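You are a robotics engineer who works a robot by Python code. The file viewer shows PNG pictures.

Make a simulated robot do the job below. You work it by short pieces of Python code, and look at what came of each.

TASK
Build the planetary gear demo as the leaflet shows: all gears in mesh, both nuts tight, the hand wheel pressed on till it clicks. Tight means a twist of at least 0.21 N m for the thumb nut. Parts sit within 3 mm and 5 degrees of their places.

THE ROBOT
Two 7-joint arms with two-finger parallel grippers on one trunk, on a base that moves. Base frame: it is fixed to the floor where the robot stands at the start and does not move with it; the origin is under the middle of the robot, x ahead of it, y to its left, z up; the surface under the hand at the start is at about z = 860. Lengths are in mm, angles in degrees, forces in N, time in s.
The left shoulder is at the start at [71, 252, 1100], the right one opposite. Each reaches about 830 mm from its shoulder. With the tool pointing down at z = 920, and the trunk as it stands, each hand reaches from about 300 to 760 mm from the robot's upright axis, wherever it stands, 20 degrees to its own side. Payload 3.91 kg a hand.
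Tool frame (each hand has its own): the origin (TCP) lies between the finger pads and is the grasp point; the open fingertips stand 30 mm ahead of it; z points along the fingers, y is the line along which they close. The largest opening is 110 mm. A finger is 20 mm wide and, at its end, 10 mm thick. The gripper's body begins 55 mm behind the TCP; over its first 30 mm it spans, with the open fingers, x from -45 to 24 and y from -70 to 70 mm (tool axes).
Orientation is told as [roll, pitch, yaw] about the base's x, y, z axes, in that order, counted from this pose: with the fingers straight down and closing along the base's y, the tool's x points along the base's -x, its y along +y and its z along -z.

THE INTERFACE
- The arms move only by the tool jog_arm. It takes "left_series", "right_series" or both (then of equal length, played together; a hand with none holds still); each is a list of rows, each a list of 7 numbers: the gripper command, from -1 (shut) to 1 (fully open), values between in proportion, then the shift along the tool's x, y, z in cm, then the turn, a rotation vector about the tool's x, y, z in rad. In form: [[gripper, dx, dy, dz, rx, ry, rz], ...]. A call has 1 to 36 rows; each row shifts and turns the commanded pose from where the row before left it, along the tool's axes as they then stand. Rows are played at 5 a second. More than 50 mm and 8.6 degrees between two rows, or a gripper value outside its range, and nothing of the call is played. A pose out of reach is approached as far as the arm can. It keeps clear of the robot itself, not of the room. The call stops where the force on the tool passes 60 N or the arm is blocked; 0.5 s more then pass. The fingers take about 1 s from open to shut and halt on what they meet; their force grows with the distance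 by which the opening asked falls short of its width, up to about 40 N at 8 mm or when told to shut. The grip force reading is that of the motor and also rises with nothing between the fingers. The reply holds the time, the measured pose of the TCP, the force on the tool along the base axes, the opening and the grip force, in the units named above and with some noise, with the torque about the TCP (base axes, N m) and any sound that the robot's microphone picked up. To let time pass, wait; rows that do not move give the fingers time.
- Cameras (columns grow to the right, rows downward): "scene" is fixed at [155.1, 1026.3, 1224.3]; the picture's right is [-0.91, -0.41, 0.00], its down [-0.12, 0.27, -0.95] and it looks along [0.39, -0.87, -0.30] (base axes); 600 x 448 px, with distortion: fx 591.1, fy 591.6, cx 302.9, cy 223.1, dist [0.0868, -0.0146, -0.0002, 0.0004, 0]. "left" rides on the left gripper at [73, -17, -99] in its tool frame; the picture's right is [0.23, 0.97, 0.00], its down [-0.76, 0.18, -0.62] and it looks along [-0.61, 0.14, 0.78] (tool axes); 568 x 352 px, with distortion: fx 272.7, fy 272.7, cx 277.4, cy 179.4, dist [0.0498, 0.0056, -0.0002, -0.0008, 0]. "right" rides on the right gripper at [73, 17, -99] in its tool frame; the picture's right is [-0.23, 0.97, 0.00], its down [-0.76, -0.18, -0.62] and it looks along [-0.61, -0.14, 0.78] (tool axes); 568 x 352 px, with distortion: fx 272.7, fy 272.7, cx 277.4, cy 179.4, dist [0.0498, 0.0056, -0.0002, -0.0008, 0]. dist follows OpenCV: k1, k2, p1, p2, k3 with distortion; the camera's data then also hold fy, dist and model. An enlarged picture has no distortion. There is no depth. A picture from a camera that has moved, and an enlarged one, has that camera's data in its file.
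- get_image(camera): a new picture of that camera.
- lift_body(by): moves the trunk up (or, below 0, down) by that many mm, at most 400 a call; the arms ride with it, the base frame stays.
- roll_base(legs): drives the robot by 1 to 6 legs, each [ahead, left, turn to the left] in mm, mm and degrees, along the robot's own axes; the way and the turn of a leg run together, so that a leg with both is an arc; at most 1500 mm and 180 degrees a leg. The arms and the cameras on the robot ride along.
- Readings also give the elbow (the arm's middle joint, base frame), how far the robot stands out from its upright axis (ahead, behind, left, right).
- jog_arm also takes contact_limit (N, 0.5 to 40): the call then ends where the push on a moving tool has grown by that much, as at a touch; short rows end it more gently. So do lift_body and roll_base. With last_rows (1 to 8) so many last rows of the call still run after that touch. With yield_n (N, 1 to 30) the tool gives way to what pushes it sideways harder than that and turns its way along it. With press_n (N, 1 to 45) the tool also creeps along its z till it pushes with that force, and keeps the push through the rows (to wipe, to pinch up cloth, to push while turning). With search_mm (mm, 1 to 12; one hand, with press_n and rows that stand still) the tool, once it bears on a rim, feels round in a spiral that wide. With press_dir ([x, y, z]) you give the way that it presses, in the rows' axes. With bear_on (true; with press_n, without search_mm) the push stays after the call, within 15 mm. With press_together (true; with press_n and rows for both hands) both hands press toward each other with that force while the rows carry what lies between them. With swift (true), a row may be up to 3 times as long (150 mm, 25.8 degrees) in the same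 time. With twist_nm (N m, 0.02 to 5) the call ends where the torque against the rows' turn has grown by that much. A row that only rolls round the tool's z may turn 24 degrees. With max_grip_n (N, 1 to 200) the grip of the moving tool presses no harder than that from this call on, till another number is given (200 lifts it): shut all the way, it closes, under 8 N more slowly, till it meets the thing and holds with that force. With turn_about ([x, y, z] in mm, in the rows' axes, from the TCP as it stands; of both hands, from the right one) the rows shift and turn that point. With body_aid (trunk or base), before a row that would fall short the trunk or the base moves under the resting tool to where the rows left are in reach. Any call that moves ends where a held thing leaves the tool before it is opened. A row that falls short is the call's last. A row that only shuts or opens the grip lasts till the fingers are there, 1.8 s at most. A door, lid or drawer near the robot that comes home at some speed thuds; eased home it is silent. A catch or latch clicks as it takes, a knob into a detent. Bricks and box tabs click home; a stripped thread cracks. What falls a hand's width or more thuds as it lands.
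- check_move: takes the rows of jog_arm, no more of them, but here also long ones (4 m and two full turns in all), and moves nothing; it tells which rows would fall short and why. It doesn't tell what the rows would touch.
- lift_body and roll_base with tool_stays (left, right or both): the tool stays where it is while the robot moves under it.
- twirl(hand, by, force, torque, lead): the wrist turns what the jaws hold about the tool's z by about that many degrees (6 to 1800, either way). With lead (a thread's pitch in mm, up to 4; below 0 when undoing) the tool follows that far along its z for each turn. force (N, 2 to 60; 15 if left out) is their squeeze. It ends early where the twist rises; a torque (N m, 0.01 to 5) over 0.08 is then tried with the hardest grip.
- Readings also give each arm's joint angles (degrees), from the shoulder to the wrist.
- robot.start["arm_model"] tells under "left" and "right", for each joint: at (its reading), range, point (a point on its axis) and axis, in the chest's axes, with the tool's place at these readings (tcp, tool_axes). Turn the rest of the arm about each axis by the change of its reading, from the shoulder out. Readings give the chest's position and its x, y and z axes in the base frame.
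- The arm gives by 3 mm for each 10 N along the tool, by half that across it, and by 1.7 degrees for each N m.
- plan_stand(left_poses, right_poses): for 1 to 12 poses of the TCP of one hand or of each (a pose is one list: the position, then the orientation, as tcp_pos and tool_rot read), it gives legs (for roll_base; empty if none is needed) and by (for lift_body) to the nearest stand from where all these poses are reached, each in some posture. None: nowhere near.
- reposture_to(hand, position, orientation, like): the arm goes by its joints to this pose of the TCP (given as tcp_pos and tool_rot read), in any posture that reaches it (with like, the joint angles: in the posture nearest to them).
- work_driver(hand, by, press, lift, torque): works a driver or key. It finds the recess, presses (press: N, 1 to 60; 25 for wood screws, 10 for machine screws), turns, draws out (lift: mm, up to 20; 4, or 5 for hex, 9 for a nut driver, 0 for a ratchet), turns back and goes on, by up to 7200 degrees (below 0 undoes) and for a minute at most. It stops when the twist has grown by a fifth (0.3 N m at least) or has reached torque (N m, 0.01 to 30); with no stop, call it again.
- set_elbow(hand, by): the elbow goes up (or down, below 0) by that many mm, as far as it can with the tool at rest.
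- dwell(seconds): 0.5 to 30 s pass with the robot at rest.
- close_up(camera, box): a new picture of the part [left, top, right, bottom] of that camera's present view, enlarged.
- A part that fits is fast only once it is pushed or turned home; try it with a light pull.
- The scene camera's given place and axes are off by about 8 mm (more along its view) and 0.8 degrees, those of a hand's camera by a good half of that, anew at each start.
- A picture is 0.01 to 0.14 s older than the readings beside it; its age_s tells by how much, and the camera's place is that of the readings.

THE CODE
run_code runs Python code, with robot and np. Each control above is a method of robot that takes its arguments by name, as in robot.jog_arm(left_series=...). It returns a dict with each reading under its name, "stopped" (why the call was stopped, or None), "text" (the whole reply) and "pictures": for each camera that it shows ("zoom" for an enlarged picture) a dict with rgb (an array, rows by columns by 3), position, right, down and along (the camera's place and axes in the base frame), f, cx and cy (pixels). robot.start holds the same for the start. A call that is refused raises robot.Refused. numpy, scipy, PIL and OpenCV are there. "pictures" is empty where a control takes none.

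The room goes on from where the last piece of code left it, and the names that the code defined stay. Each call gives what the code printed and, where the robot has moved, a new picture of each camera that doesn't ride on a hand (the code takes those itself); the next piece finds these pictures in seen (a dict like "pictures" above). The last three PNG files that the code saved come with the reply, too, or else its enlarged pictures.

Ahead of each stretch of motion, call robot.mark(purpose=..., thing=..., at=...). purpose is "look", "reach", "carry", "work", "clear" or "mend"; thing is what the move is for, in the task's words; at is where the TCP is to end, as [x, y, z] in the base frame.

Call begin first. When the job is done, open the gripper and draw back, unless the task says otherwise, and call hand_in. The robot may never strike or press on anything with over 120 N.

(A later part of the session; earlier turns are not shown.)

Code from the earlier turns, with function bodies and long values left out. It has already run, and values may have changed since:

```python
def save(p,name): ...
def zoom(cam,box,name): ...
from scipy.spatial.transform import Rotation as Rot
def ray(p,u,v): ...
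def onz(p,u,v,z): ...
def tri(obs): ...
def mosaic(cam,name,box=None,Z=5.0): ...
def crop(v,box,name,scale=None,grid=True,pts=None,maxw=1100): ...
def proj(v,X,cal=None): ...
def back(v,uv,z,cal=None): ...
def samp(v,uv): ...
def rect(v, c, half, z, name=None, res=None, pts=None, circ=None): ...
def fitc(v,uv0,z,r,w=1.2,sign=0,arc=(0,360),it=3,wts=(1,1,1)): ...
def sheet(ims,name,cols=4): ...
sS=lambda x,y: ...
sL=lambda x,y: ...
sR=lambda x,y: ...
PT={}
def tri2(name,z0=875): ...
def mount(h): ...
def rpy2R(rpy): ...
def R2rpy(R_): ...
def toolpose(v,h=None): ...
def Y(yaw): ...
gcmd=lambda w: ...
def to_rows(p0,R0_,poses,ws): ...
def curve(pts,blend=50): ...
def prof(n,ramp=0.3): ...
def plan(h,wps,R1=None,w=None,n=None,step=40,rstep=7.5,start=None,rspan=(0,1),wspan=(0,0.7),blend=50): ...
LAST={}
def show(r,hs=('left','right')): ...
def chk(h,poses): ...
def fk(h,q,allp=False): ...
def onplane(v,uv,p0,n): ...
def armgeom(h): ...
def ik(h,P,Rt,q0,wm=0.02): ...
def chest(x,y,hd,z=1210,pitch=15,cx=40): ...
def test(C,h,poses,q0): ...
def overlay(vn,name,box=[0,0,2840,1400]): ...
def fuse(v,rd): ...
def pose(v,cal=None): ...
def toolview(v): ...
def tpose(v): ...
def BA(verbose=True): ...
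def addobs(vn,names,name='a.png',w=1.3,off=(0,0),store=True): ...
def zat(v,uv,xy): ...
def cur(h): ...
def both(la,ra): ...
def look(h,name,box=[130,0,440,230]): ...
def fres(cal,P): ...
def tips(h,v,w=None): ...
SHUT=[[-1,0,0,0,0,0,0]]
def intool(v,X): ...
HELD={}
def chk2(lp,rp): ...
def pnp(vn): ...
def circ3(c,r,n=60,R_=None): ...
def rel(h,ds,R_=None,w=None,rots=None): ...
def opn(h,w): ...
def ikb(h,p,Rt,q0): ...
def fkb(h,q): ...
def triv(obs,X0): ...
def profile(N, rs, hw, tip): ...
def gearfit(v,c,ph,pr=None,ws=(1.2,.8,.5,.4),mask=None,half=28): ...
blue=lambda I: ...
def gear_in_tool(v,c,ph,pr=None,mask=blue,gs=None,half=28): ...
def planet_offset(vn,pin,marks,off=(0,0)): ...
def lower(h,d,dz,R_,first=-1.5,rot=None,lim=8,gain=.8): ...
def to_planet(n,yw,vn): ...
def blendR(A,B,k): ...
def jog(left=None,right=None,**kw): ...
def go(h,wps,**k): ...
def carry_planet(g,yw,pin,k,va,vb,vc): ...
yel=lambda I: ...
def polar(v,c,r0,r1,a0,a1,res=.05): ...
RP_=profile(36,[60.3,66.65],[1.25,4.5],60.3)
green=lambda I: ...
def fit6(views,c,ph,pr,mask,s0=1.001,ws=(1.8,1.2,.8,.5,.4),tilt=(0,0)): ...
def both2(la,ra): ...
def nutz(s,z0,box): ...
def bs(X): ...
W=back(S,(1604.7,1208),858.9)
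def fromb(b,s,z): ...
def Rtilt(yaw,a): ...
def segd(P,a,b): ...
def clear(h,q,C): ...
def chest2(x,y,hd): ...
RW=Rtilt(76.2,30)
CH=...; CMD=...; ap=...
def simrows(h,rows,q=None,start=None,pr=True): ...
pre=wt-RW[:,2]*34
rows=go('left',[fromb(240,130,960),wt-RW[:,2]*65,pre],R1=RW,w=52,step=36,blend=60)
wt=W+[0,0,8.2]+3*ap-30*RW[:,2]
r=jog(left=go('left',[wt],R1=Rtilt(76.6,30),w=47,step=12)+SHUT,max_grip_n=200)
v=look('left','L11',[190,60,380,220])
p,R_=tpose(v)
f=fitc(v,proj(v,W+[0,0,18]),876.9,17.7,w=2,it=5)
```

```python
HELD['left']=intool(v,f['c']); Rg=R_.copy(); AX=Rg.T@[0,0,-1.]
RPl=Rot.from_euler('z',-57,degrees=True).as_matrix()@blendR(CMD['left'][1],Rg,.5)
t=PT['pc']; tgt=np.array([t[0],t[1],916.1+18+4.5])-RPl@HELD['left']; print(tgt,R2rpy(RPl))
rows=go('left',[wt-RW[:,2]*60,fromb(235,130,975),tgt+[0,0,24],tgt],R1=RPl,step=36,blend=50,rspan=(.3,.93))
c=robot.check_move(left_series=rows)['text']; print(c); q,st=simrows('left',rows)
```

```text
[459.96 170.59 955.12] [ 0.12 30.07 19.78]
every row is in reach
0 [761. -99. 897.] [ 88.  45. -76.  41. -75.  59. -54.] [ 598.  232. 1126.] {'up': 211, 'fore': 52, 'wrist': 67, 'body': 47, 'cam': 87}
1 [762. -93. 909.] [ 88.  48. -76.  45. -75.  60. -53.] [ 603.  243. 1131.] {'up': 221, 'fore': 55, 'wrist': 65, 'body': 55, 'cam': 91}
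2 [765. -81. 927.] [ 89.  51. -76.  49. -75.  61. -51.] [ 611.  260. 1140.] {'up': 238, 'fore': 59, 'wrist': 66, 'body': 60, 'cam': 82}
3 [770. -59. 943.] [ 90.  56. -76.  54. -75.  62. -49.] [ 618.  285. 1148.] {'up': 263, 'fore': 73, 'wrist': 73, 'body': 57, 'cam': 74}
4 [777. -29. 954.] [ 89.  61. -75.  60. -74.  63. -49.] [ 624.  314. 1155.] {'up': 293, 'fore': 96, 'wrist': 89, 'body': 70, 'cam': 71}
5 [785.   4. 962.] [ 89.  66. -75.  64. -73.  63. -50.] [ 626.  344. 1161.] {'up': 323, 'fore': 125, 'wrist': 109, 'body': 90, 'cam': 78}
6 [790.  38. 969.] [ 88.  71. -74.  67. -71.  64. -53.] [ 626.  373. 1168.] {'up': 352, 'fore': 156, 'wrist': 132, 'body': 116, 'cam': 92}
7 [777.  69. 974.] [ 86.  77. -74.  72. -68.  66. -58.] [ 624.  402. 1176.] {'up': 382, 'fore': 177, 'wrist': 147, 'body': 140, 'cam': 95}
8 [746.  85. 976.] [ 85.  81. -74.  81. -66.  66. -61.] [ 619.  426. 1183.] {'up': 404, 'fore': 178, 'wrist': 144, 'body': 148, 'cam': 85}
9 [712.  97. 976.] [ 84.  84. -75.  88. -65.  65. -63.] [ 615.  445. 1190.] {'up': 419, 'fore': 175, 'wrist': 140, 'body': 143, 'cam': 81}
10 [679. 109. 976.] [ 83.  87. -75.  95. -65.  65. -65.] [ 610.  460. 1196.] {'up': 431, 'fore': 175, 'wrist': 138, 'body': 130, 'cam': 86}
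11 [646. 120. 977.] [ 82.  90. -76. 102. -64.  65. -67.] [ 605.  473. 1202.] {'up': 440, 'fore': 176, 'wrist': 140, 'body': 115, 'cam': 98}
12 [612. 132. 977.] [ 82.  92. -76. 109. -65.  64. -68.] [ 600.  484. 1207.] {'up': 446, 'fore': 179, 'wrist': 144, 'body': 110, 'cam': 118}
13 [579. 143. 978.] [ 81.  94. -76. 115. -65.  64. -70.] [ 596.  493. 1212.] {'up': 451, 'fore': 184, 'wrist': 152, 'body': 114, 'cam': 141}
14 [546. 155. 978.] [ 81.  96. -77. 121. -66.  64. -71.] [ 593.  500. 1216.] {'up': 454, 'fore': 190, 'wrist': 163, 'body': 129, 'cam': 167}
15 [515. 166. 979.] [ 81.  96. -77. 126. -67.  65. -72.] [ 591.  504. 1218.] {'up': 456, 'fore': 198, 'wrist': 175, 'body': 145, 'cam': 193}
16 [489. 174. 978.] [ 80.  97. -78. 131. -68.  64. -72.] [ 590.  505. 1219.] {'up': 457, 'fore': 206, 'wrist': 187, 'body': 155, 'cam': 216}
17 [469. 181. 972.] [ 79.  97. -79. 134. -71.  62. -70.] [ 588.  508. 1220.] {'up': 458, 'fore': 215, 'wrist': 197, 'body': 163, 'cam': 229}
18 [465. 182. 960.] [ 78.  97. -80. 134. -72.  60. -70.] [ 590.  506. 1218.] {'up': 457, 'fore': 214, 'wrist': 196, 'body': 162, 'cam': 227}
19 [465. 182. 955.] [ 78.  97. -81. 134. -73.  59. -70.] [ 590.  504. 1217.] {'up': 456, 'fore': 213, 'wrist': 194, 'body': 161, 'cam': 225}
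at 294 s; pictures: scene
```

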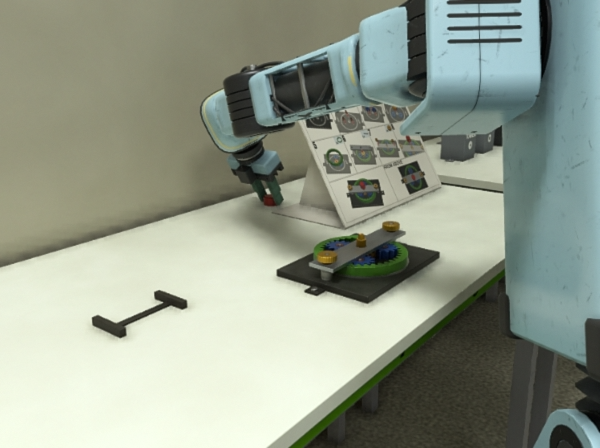

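```python
robot.mark(purpose='carry',thing='hand wheel',at=tgt.tolist())
r=jog(left=rows)
v=look('left','L12',[40,0,520,260]); S7=mosaic('scene','S7',[310,195,410,275],Z=5.9)
p,R_=tpose(v); print(p,R2rpy(R_)); b=p+R_@HELD['left']; print(b,R_@AX)
crop(v,[200,0,2600,1300],'a.png',maxw=1300,pts=[proj(v,PT[n]) for n in ['p1','p2','p3','s1','s2']])
crop(S7,[2020,1250,2250,1470],'b.png',scale=4.,pts=proj(S7,np.r_[circ3(b,17.8,40),circ3(b-[0,0,18],17.8,40)]))
addobs('L12',['s1','s2','p2'],'c.png',w=1.2,store=False);
```

```text
t 298.0 stopped: None
  left p=[460.0, 170.8, 954.8] rot=[0.0, 30.1, 19.6] F=[-0.8, 0.0, -0.5] T=[0.0, 0.04, -0.02] w=34.8 gf=39.6 q=[74.5, 94.2, -77.0, 134.0, -74.1, 59.1, -67.5]
  > left joints allow a turn about the tool's z of: [100.0, -240.0]
   track err [-0.54  0.36 -0.73] [-0.1  -0.04 -0.13]
[459.42 170.95 954.4 ] [-0.01 30.07 19.59]
[447.66 166.98 937.87] [ 0. -0. -1.]
L12 s1 d [0.71 0.13] r 2.73 mad 0.22
L12 s2 d [0.63 0.14] r 1.76 mad 0.20
L12 p2 d [-0.08  0.57] r 2.69 mad 0.18
at 298 s; pictures: scene, a.png, b.png, c.png
```

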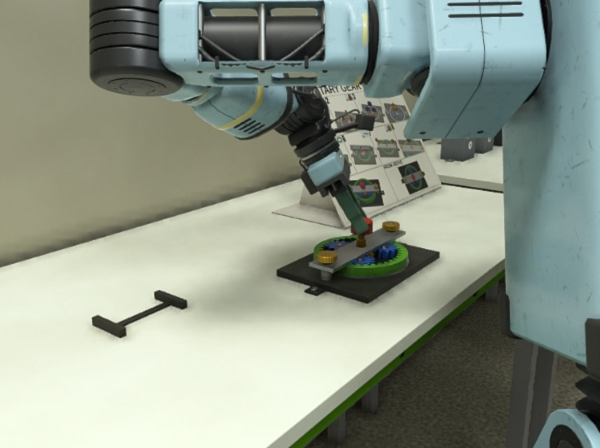

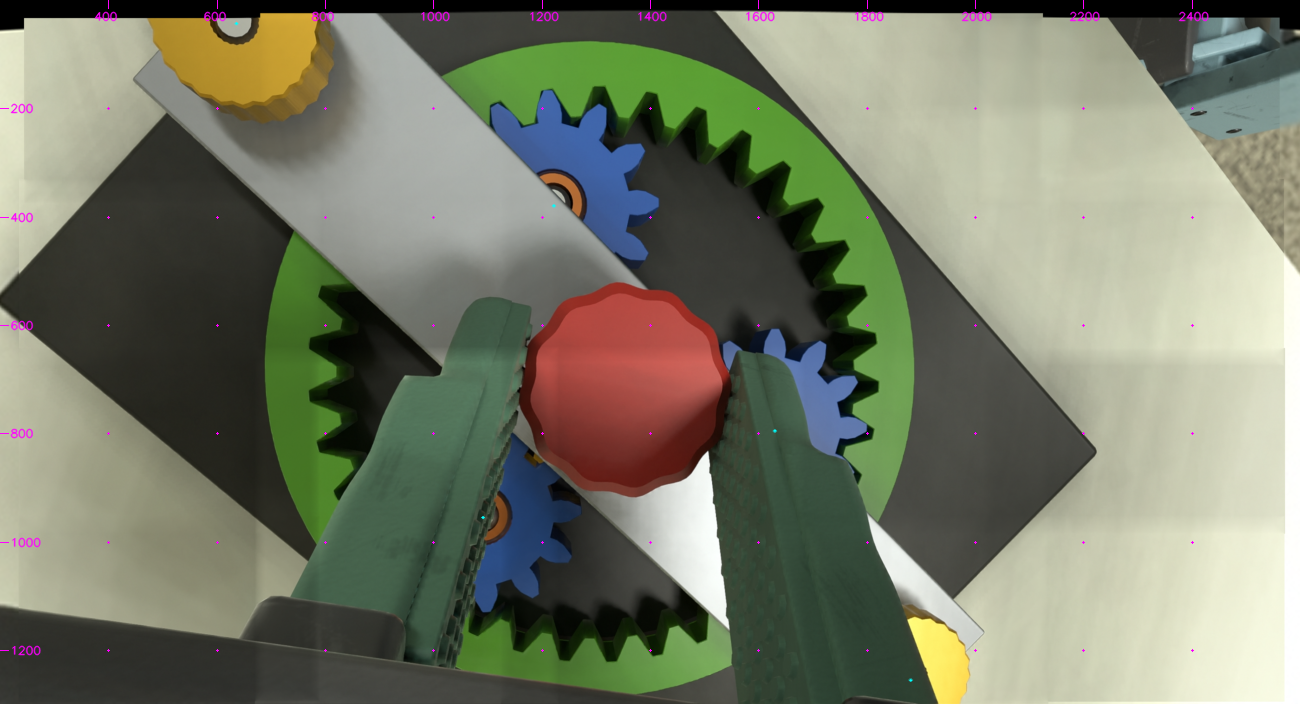

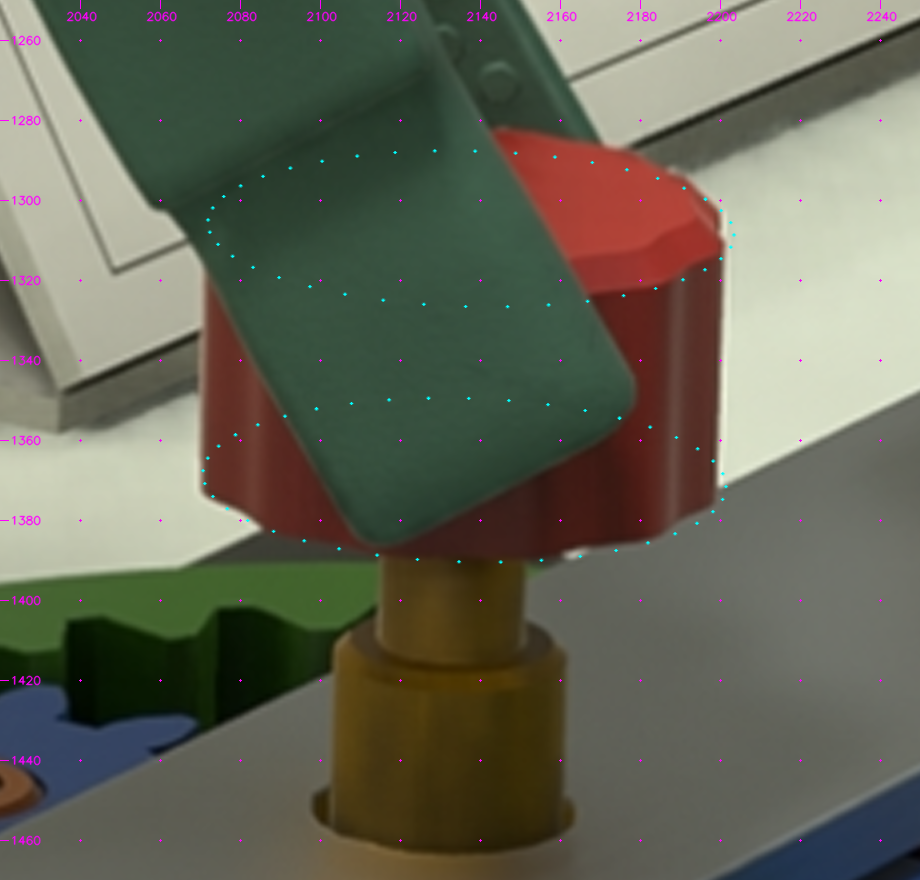

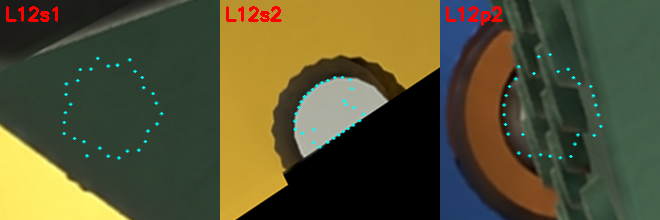

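```python
gb=gearfit(v,[449.2,167.5,888.0],6.55,pr=RP_,mask=green,half=80)
f=fitc(v,proj(v,b),b[2],17.7,w=1.5,it=4); e_=gb['c']-[449.2,167.5,888]; d=PT['pc']-(f['c']-e_); print(f['c'],e_,d)
if np.linalg.norm(d[:2])<1.5:
    robot.mark(purpose='work',thing='hand wheel',at=[tgt[0],tgt[1],942])
    r=jog(left=rel('left',[(.7*d[0],.7*d[1],-2.)]+[(0,0,-1.6)]*7,R_),contact_limit=5)
    print(cur('left')[0]); S7=mosaic('scene','S7',[310,195,410,275],Z=5.9); crop(S7,[2020,1250,2250,1470],'b.png',scale=4.)
```

```text
gear L12 c [448.8  166.95 888.  ] phase 6.59 scale 1.0084 mad 0.086 n 182
[447.76 166.92 937.87] [-0.4  -0.55  0.  ] [  0.03  -0.84 -42.78]
t 300.0 stopped: None
  left p=[459.9, 170.6, 943.3] rot=[0.1, 30.1, 19.6] F=[-0.6, 0.1, 2.6] T=[0.0, 0.0, 0.03] w=34.8 gf=39.6 q=[73.3, 93.2, -77.9, 133.1, -75.4, 57.6, -67.9]
  > left joints allow a turn about the tool's z of: [100.0, -240.0]
  > heard: snap
   track err [0.67 0.33 1.32] [ 0.04  0.01 -0.14]
[460.37 170.53 942.87]
at 300 s; pictures: scene, b.png
```

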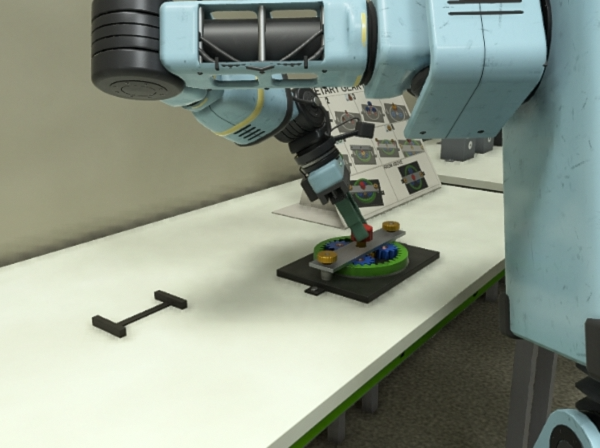

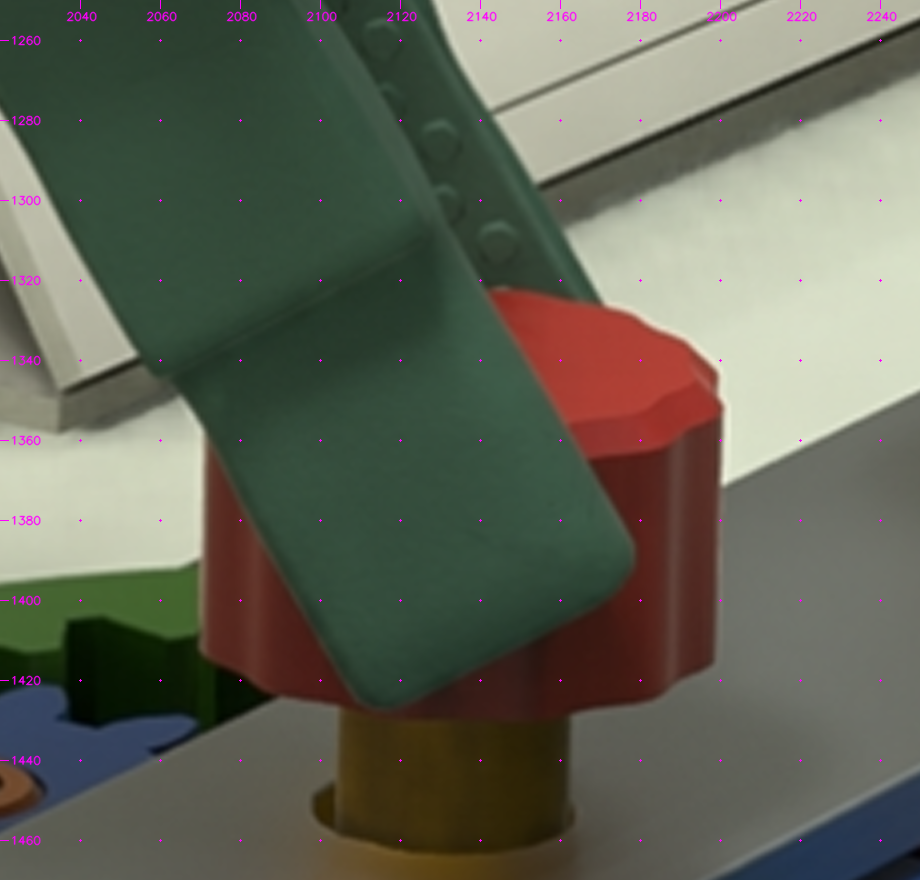

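```python
Z0=[(0,0,0)]*3
r=jog(left=rel('left',[(0,0,-1.3)]*2+Z0)); print(cur('left')[0])
Sa=mosaic('scene','Sa',[310,195,410,275],Z=5.9)
r=jog(left=rel('left',[(0,0,1.6)]*4+Z0)); print(cur('left')[0])
Sb=mosaic('scene','Sb',[310,195,410,275],Z=5.9)
sheet([crop(s,[2040,1290,2260,1540],None,scale=3.2) for s in (Sa,Sb)],'b.png')
```

```text
t 301.1 stopped: None
  left p=[460.0, 170.7, 943.3] rot=[0.0, 30.2, 19.6] F=[0.6, 0.9, 8.8] T=[0.06, 0.04, 0.0] w=34.8 gf=39.8 q=[73.2, 93.2, -77.8, 133.0, -75.3, 57.6, -68.1]
  > left_mean force: [1.22, 1.05, 9.17]
  > right_mean force: [0.09, 0.11, -0.1]
  > left joints allow a turn about the tool's z of: [100.0, -240.0]
   track err [0.41 0.23 3.24] [-0.07  0.07 -0.1 ]
[460.45 170.59 942.85]
t 302.6 stopped: None
  left p=[459.2, 168.5, 946.1] rot=[0.2, 29.9, 19.6] F=[-1.5, 2.1, -5.5] T=[0.06, -0.01, -0.04] w=34.8 gf=39.8 q=[73.3, 93.3, -77.5, 133.2, -75.3, 58.1, -67.7]
  > left_mean force: [-1.43, 2.27, -5.43]
  > right_mean force: [0.11, -0.12, -0.18]
  > left joints allow a turn about the tool's z of: [100.0, -240.0]
   track err [-1.05 -1.04 -2.66] [ 0.12 -0.09 -0.14]
[459.19 169.43 944.97]
at 303 s; pictures: scene, b.png
```

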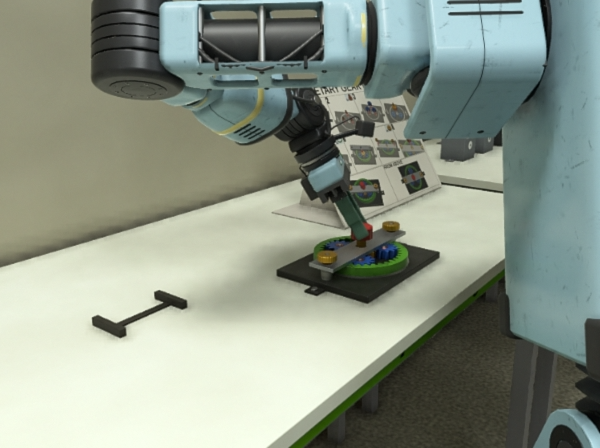

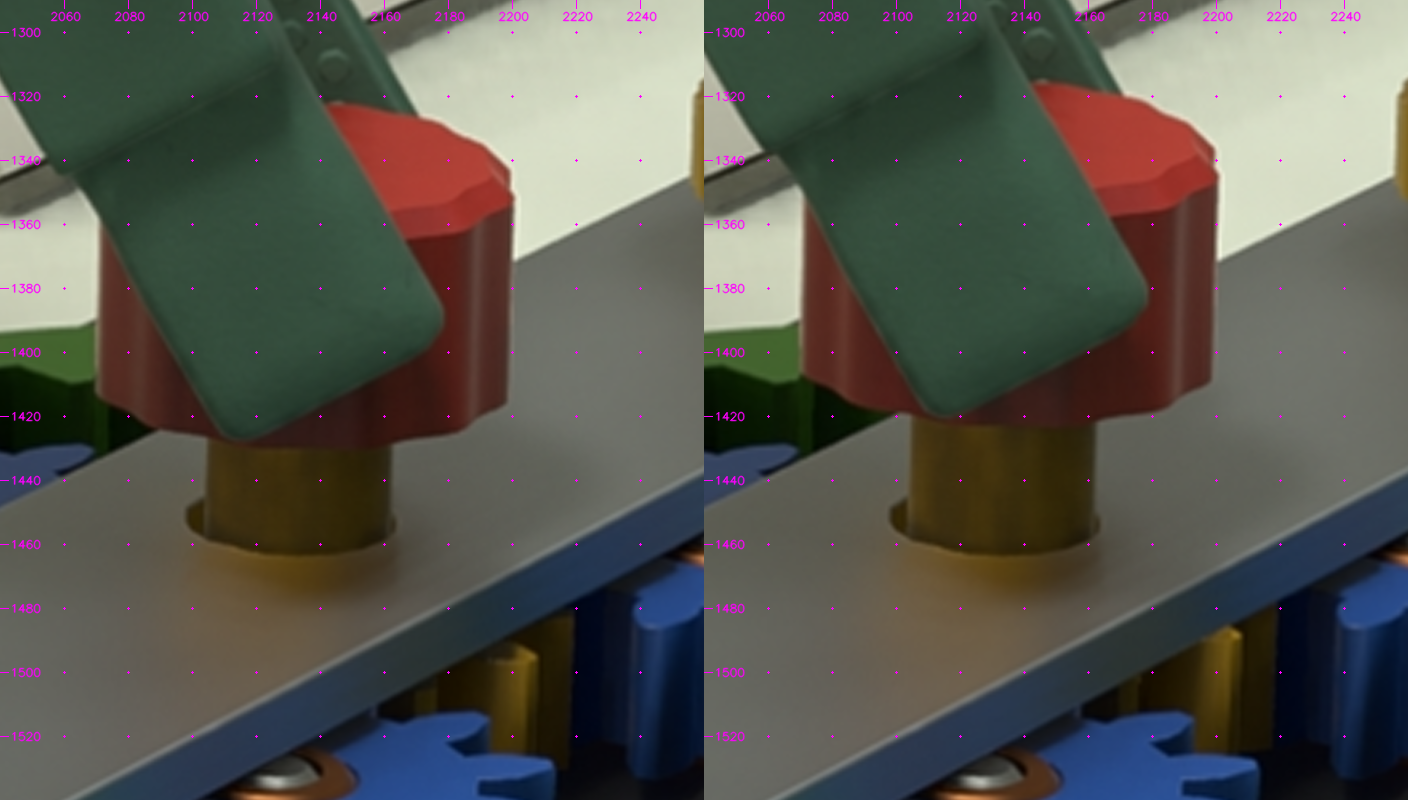

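```python
r=jog(left=rel('left',[(0,0,-2.),(0,0,-2.)])); p,R_=cur('left'); CMD['left']=(p,CMD['left'][1])
end=p-R_[:,2]*110+[15,70,0]
robot.mark(purpose='clear',thing='hand wheel',at=end.tolist())
rows=opn('left',52); rows+=go('left',[p-R_[:,2]*55,end],step=30,blend=30)
c=robot.check_move(left_series=rows)['text']; print(c)
if c.startswith('every'):
    r=jog(left=rows)
    Sf=mosaic('scene','Sf',[280,195,440,305],Z=5.9); crop(Sf,[1750,1250,2500,1720],'a.png',grid=False)
    v=look('left','Lf',[100,0,500,230]); crop(v,[500,0,2500,1150],'b.png',grid=False)
    gearfit(Sf,[449.2,167.5,888.0],6.55,pr=RP_,mask=green,half=80)
    for n in ['p1','p2','p3']: gearfit(Sf,np.r_[PT[n][:2],888.0],1.4,mask=blue); print(PT[n])
    a=robot.start['pictures']['scene']['rgb']; b_=robot.get_image(camera='scene')['pictures']['scene']['rgb']; sheet([a,b_],'c.png')
```

```text
t 303.3 stopped: None
  left p=[459.5, 169.5, 942.3] rot=[0.3, 30.1, 19.6] F=[-0.6, 4.0, 2.5] T=[0.13, 0.07, -0.07] w=34.8 gf=40.0 q=[73.1, 93.0, -77.6, 132.9, -75.3, 57.9, -67.9]
  > left joints allow a turn about the tool's z of: [100.0, -240.0]
   track err [ 0.28 -0.53  0.23] [ 0.15  0.04 -0.16]
every row is in reach
t 306.0 stopped: None
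  left p=[529.2, 257.8, 1039.7] rot=[0.1, 30.1, 19.6] F=[-0.2, -0.9, -0.2] T=[0.03, -0.02, 0.01] w=51.8 gf=0.1 q=[81.1, 115.0, -72.2, 129.5, -55.0, 75.0, -89.3]
  > left joints allow a turn about the tool's z of: [90.0, -310.0]
   track err [1.54 0.53 1.23] [ 0.01 -0.03 -0.04]
gear Sf c [449.1  167.44 888.  ] phase 6.55 scale 1.0043 mad 0.102 n 163
gear Sf c [436.28 207.36 888.  ] phase 1.54 scale 1.0241 mad 0.142 n 125
[436.18 206.95 889.05]
gear Sf c [489.39 156.63 888.  ] phase 2.53 scale 1.0163 mad 0.143 n 148
[489.09 156.89 889.07]
gear Sf c [419.06 136.3  888.  ] phase 2.27 scale 1.0207 mad 0.140 n 114
[419.25 136.06 889.04]
at 306 s; pictures: scene, a.png, b.png, c.png
```

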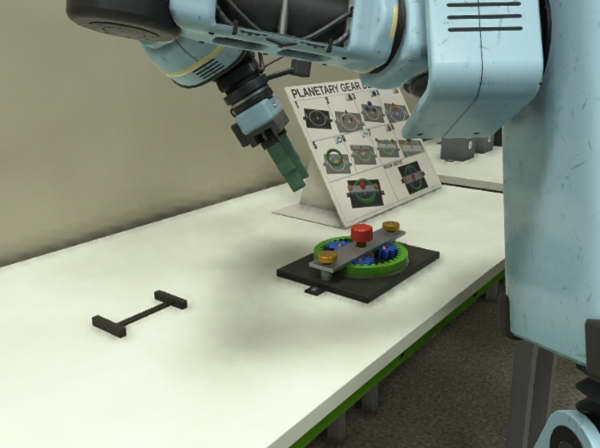

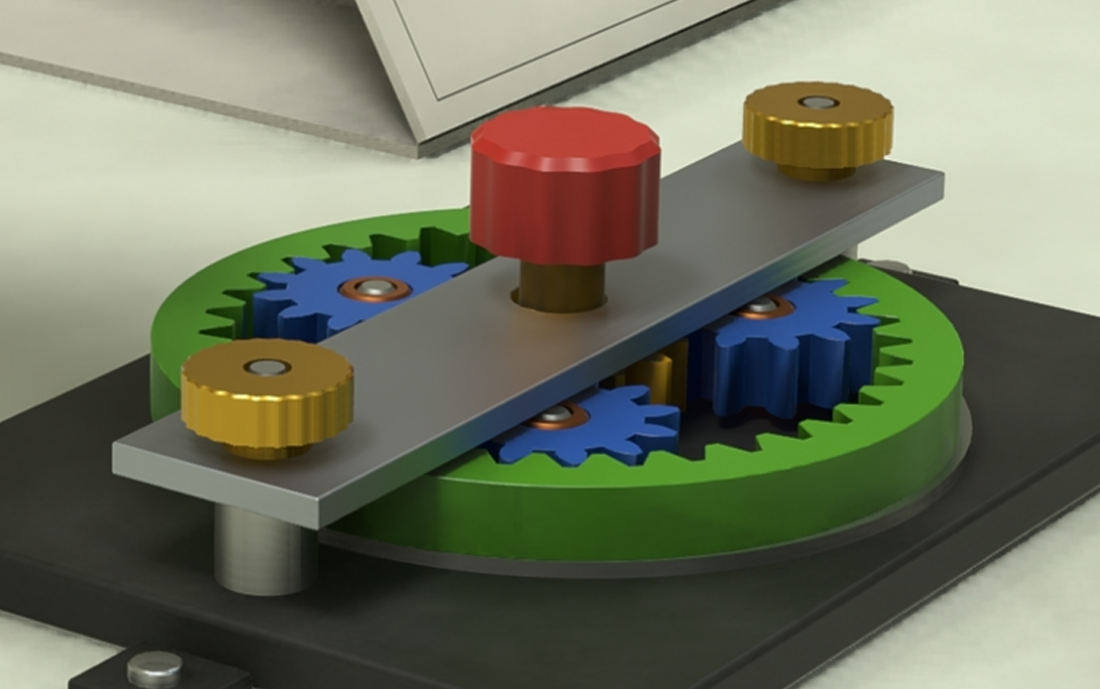

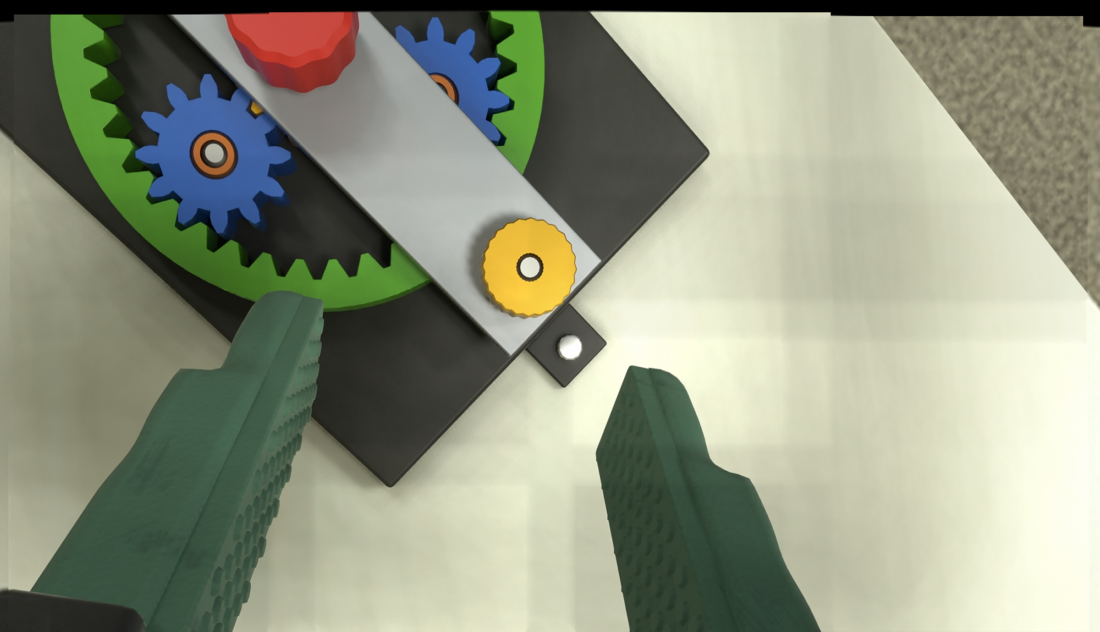

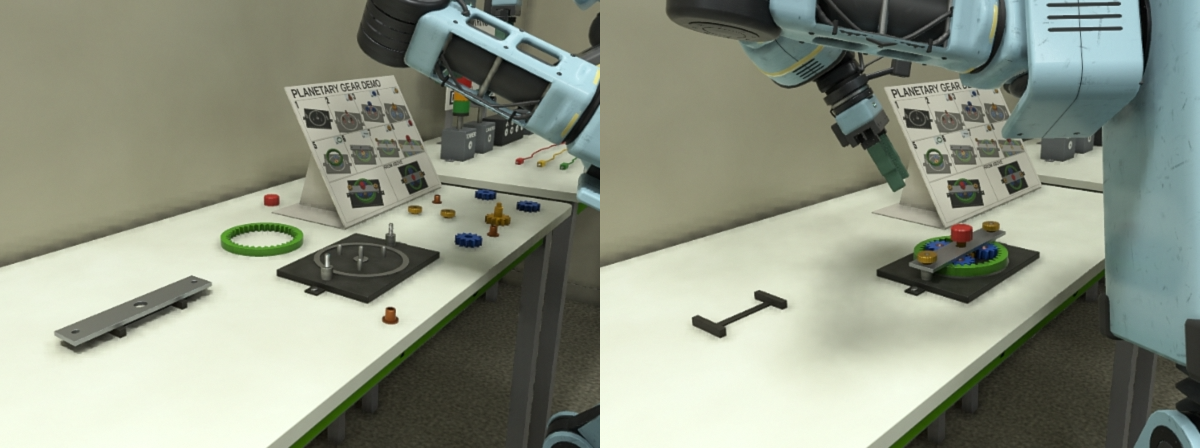

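Request:
hand_in()

```text
Handed in.
```

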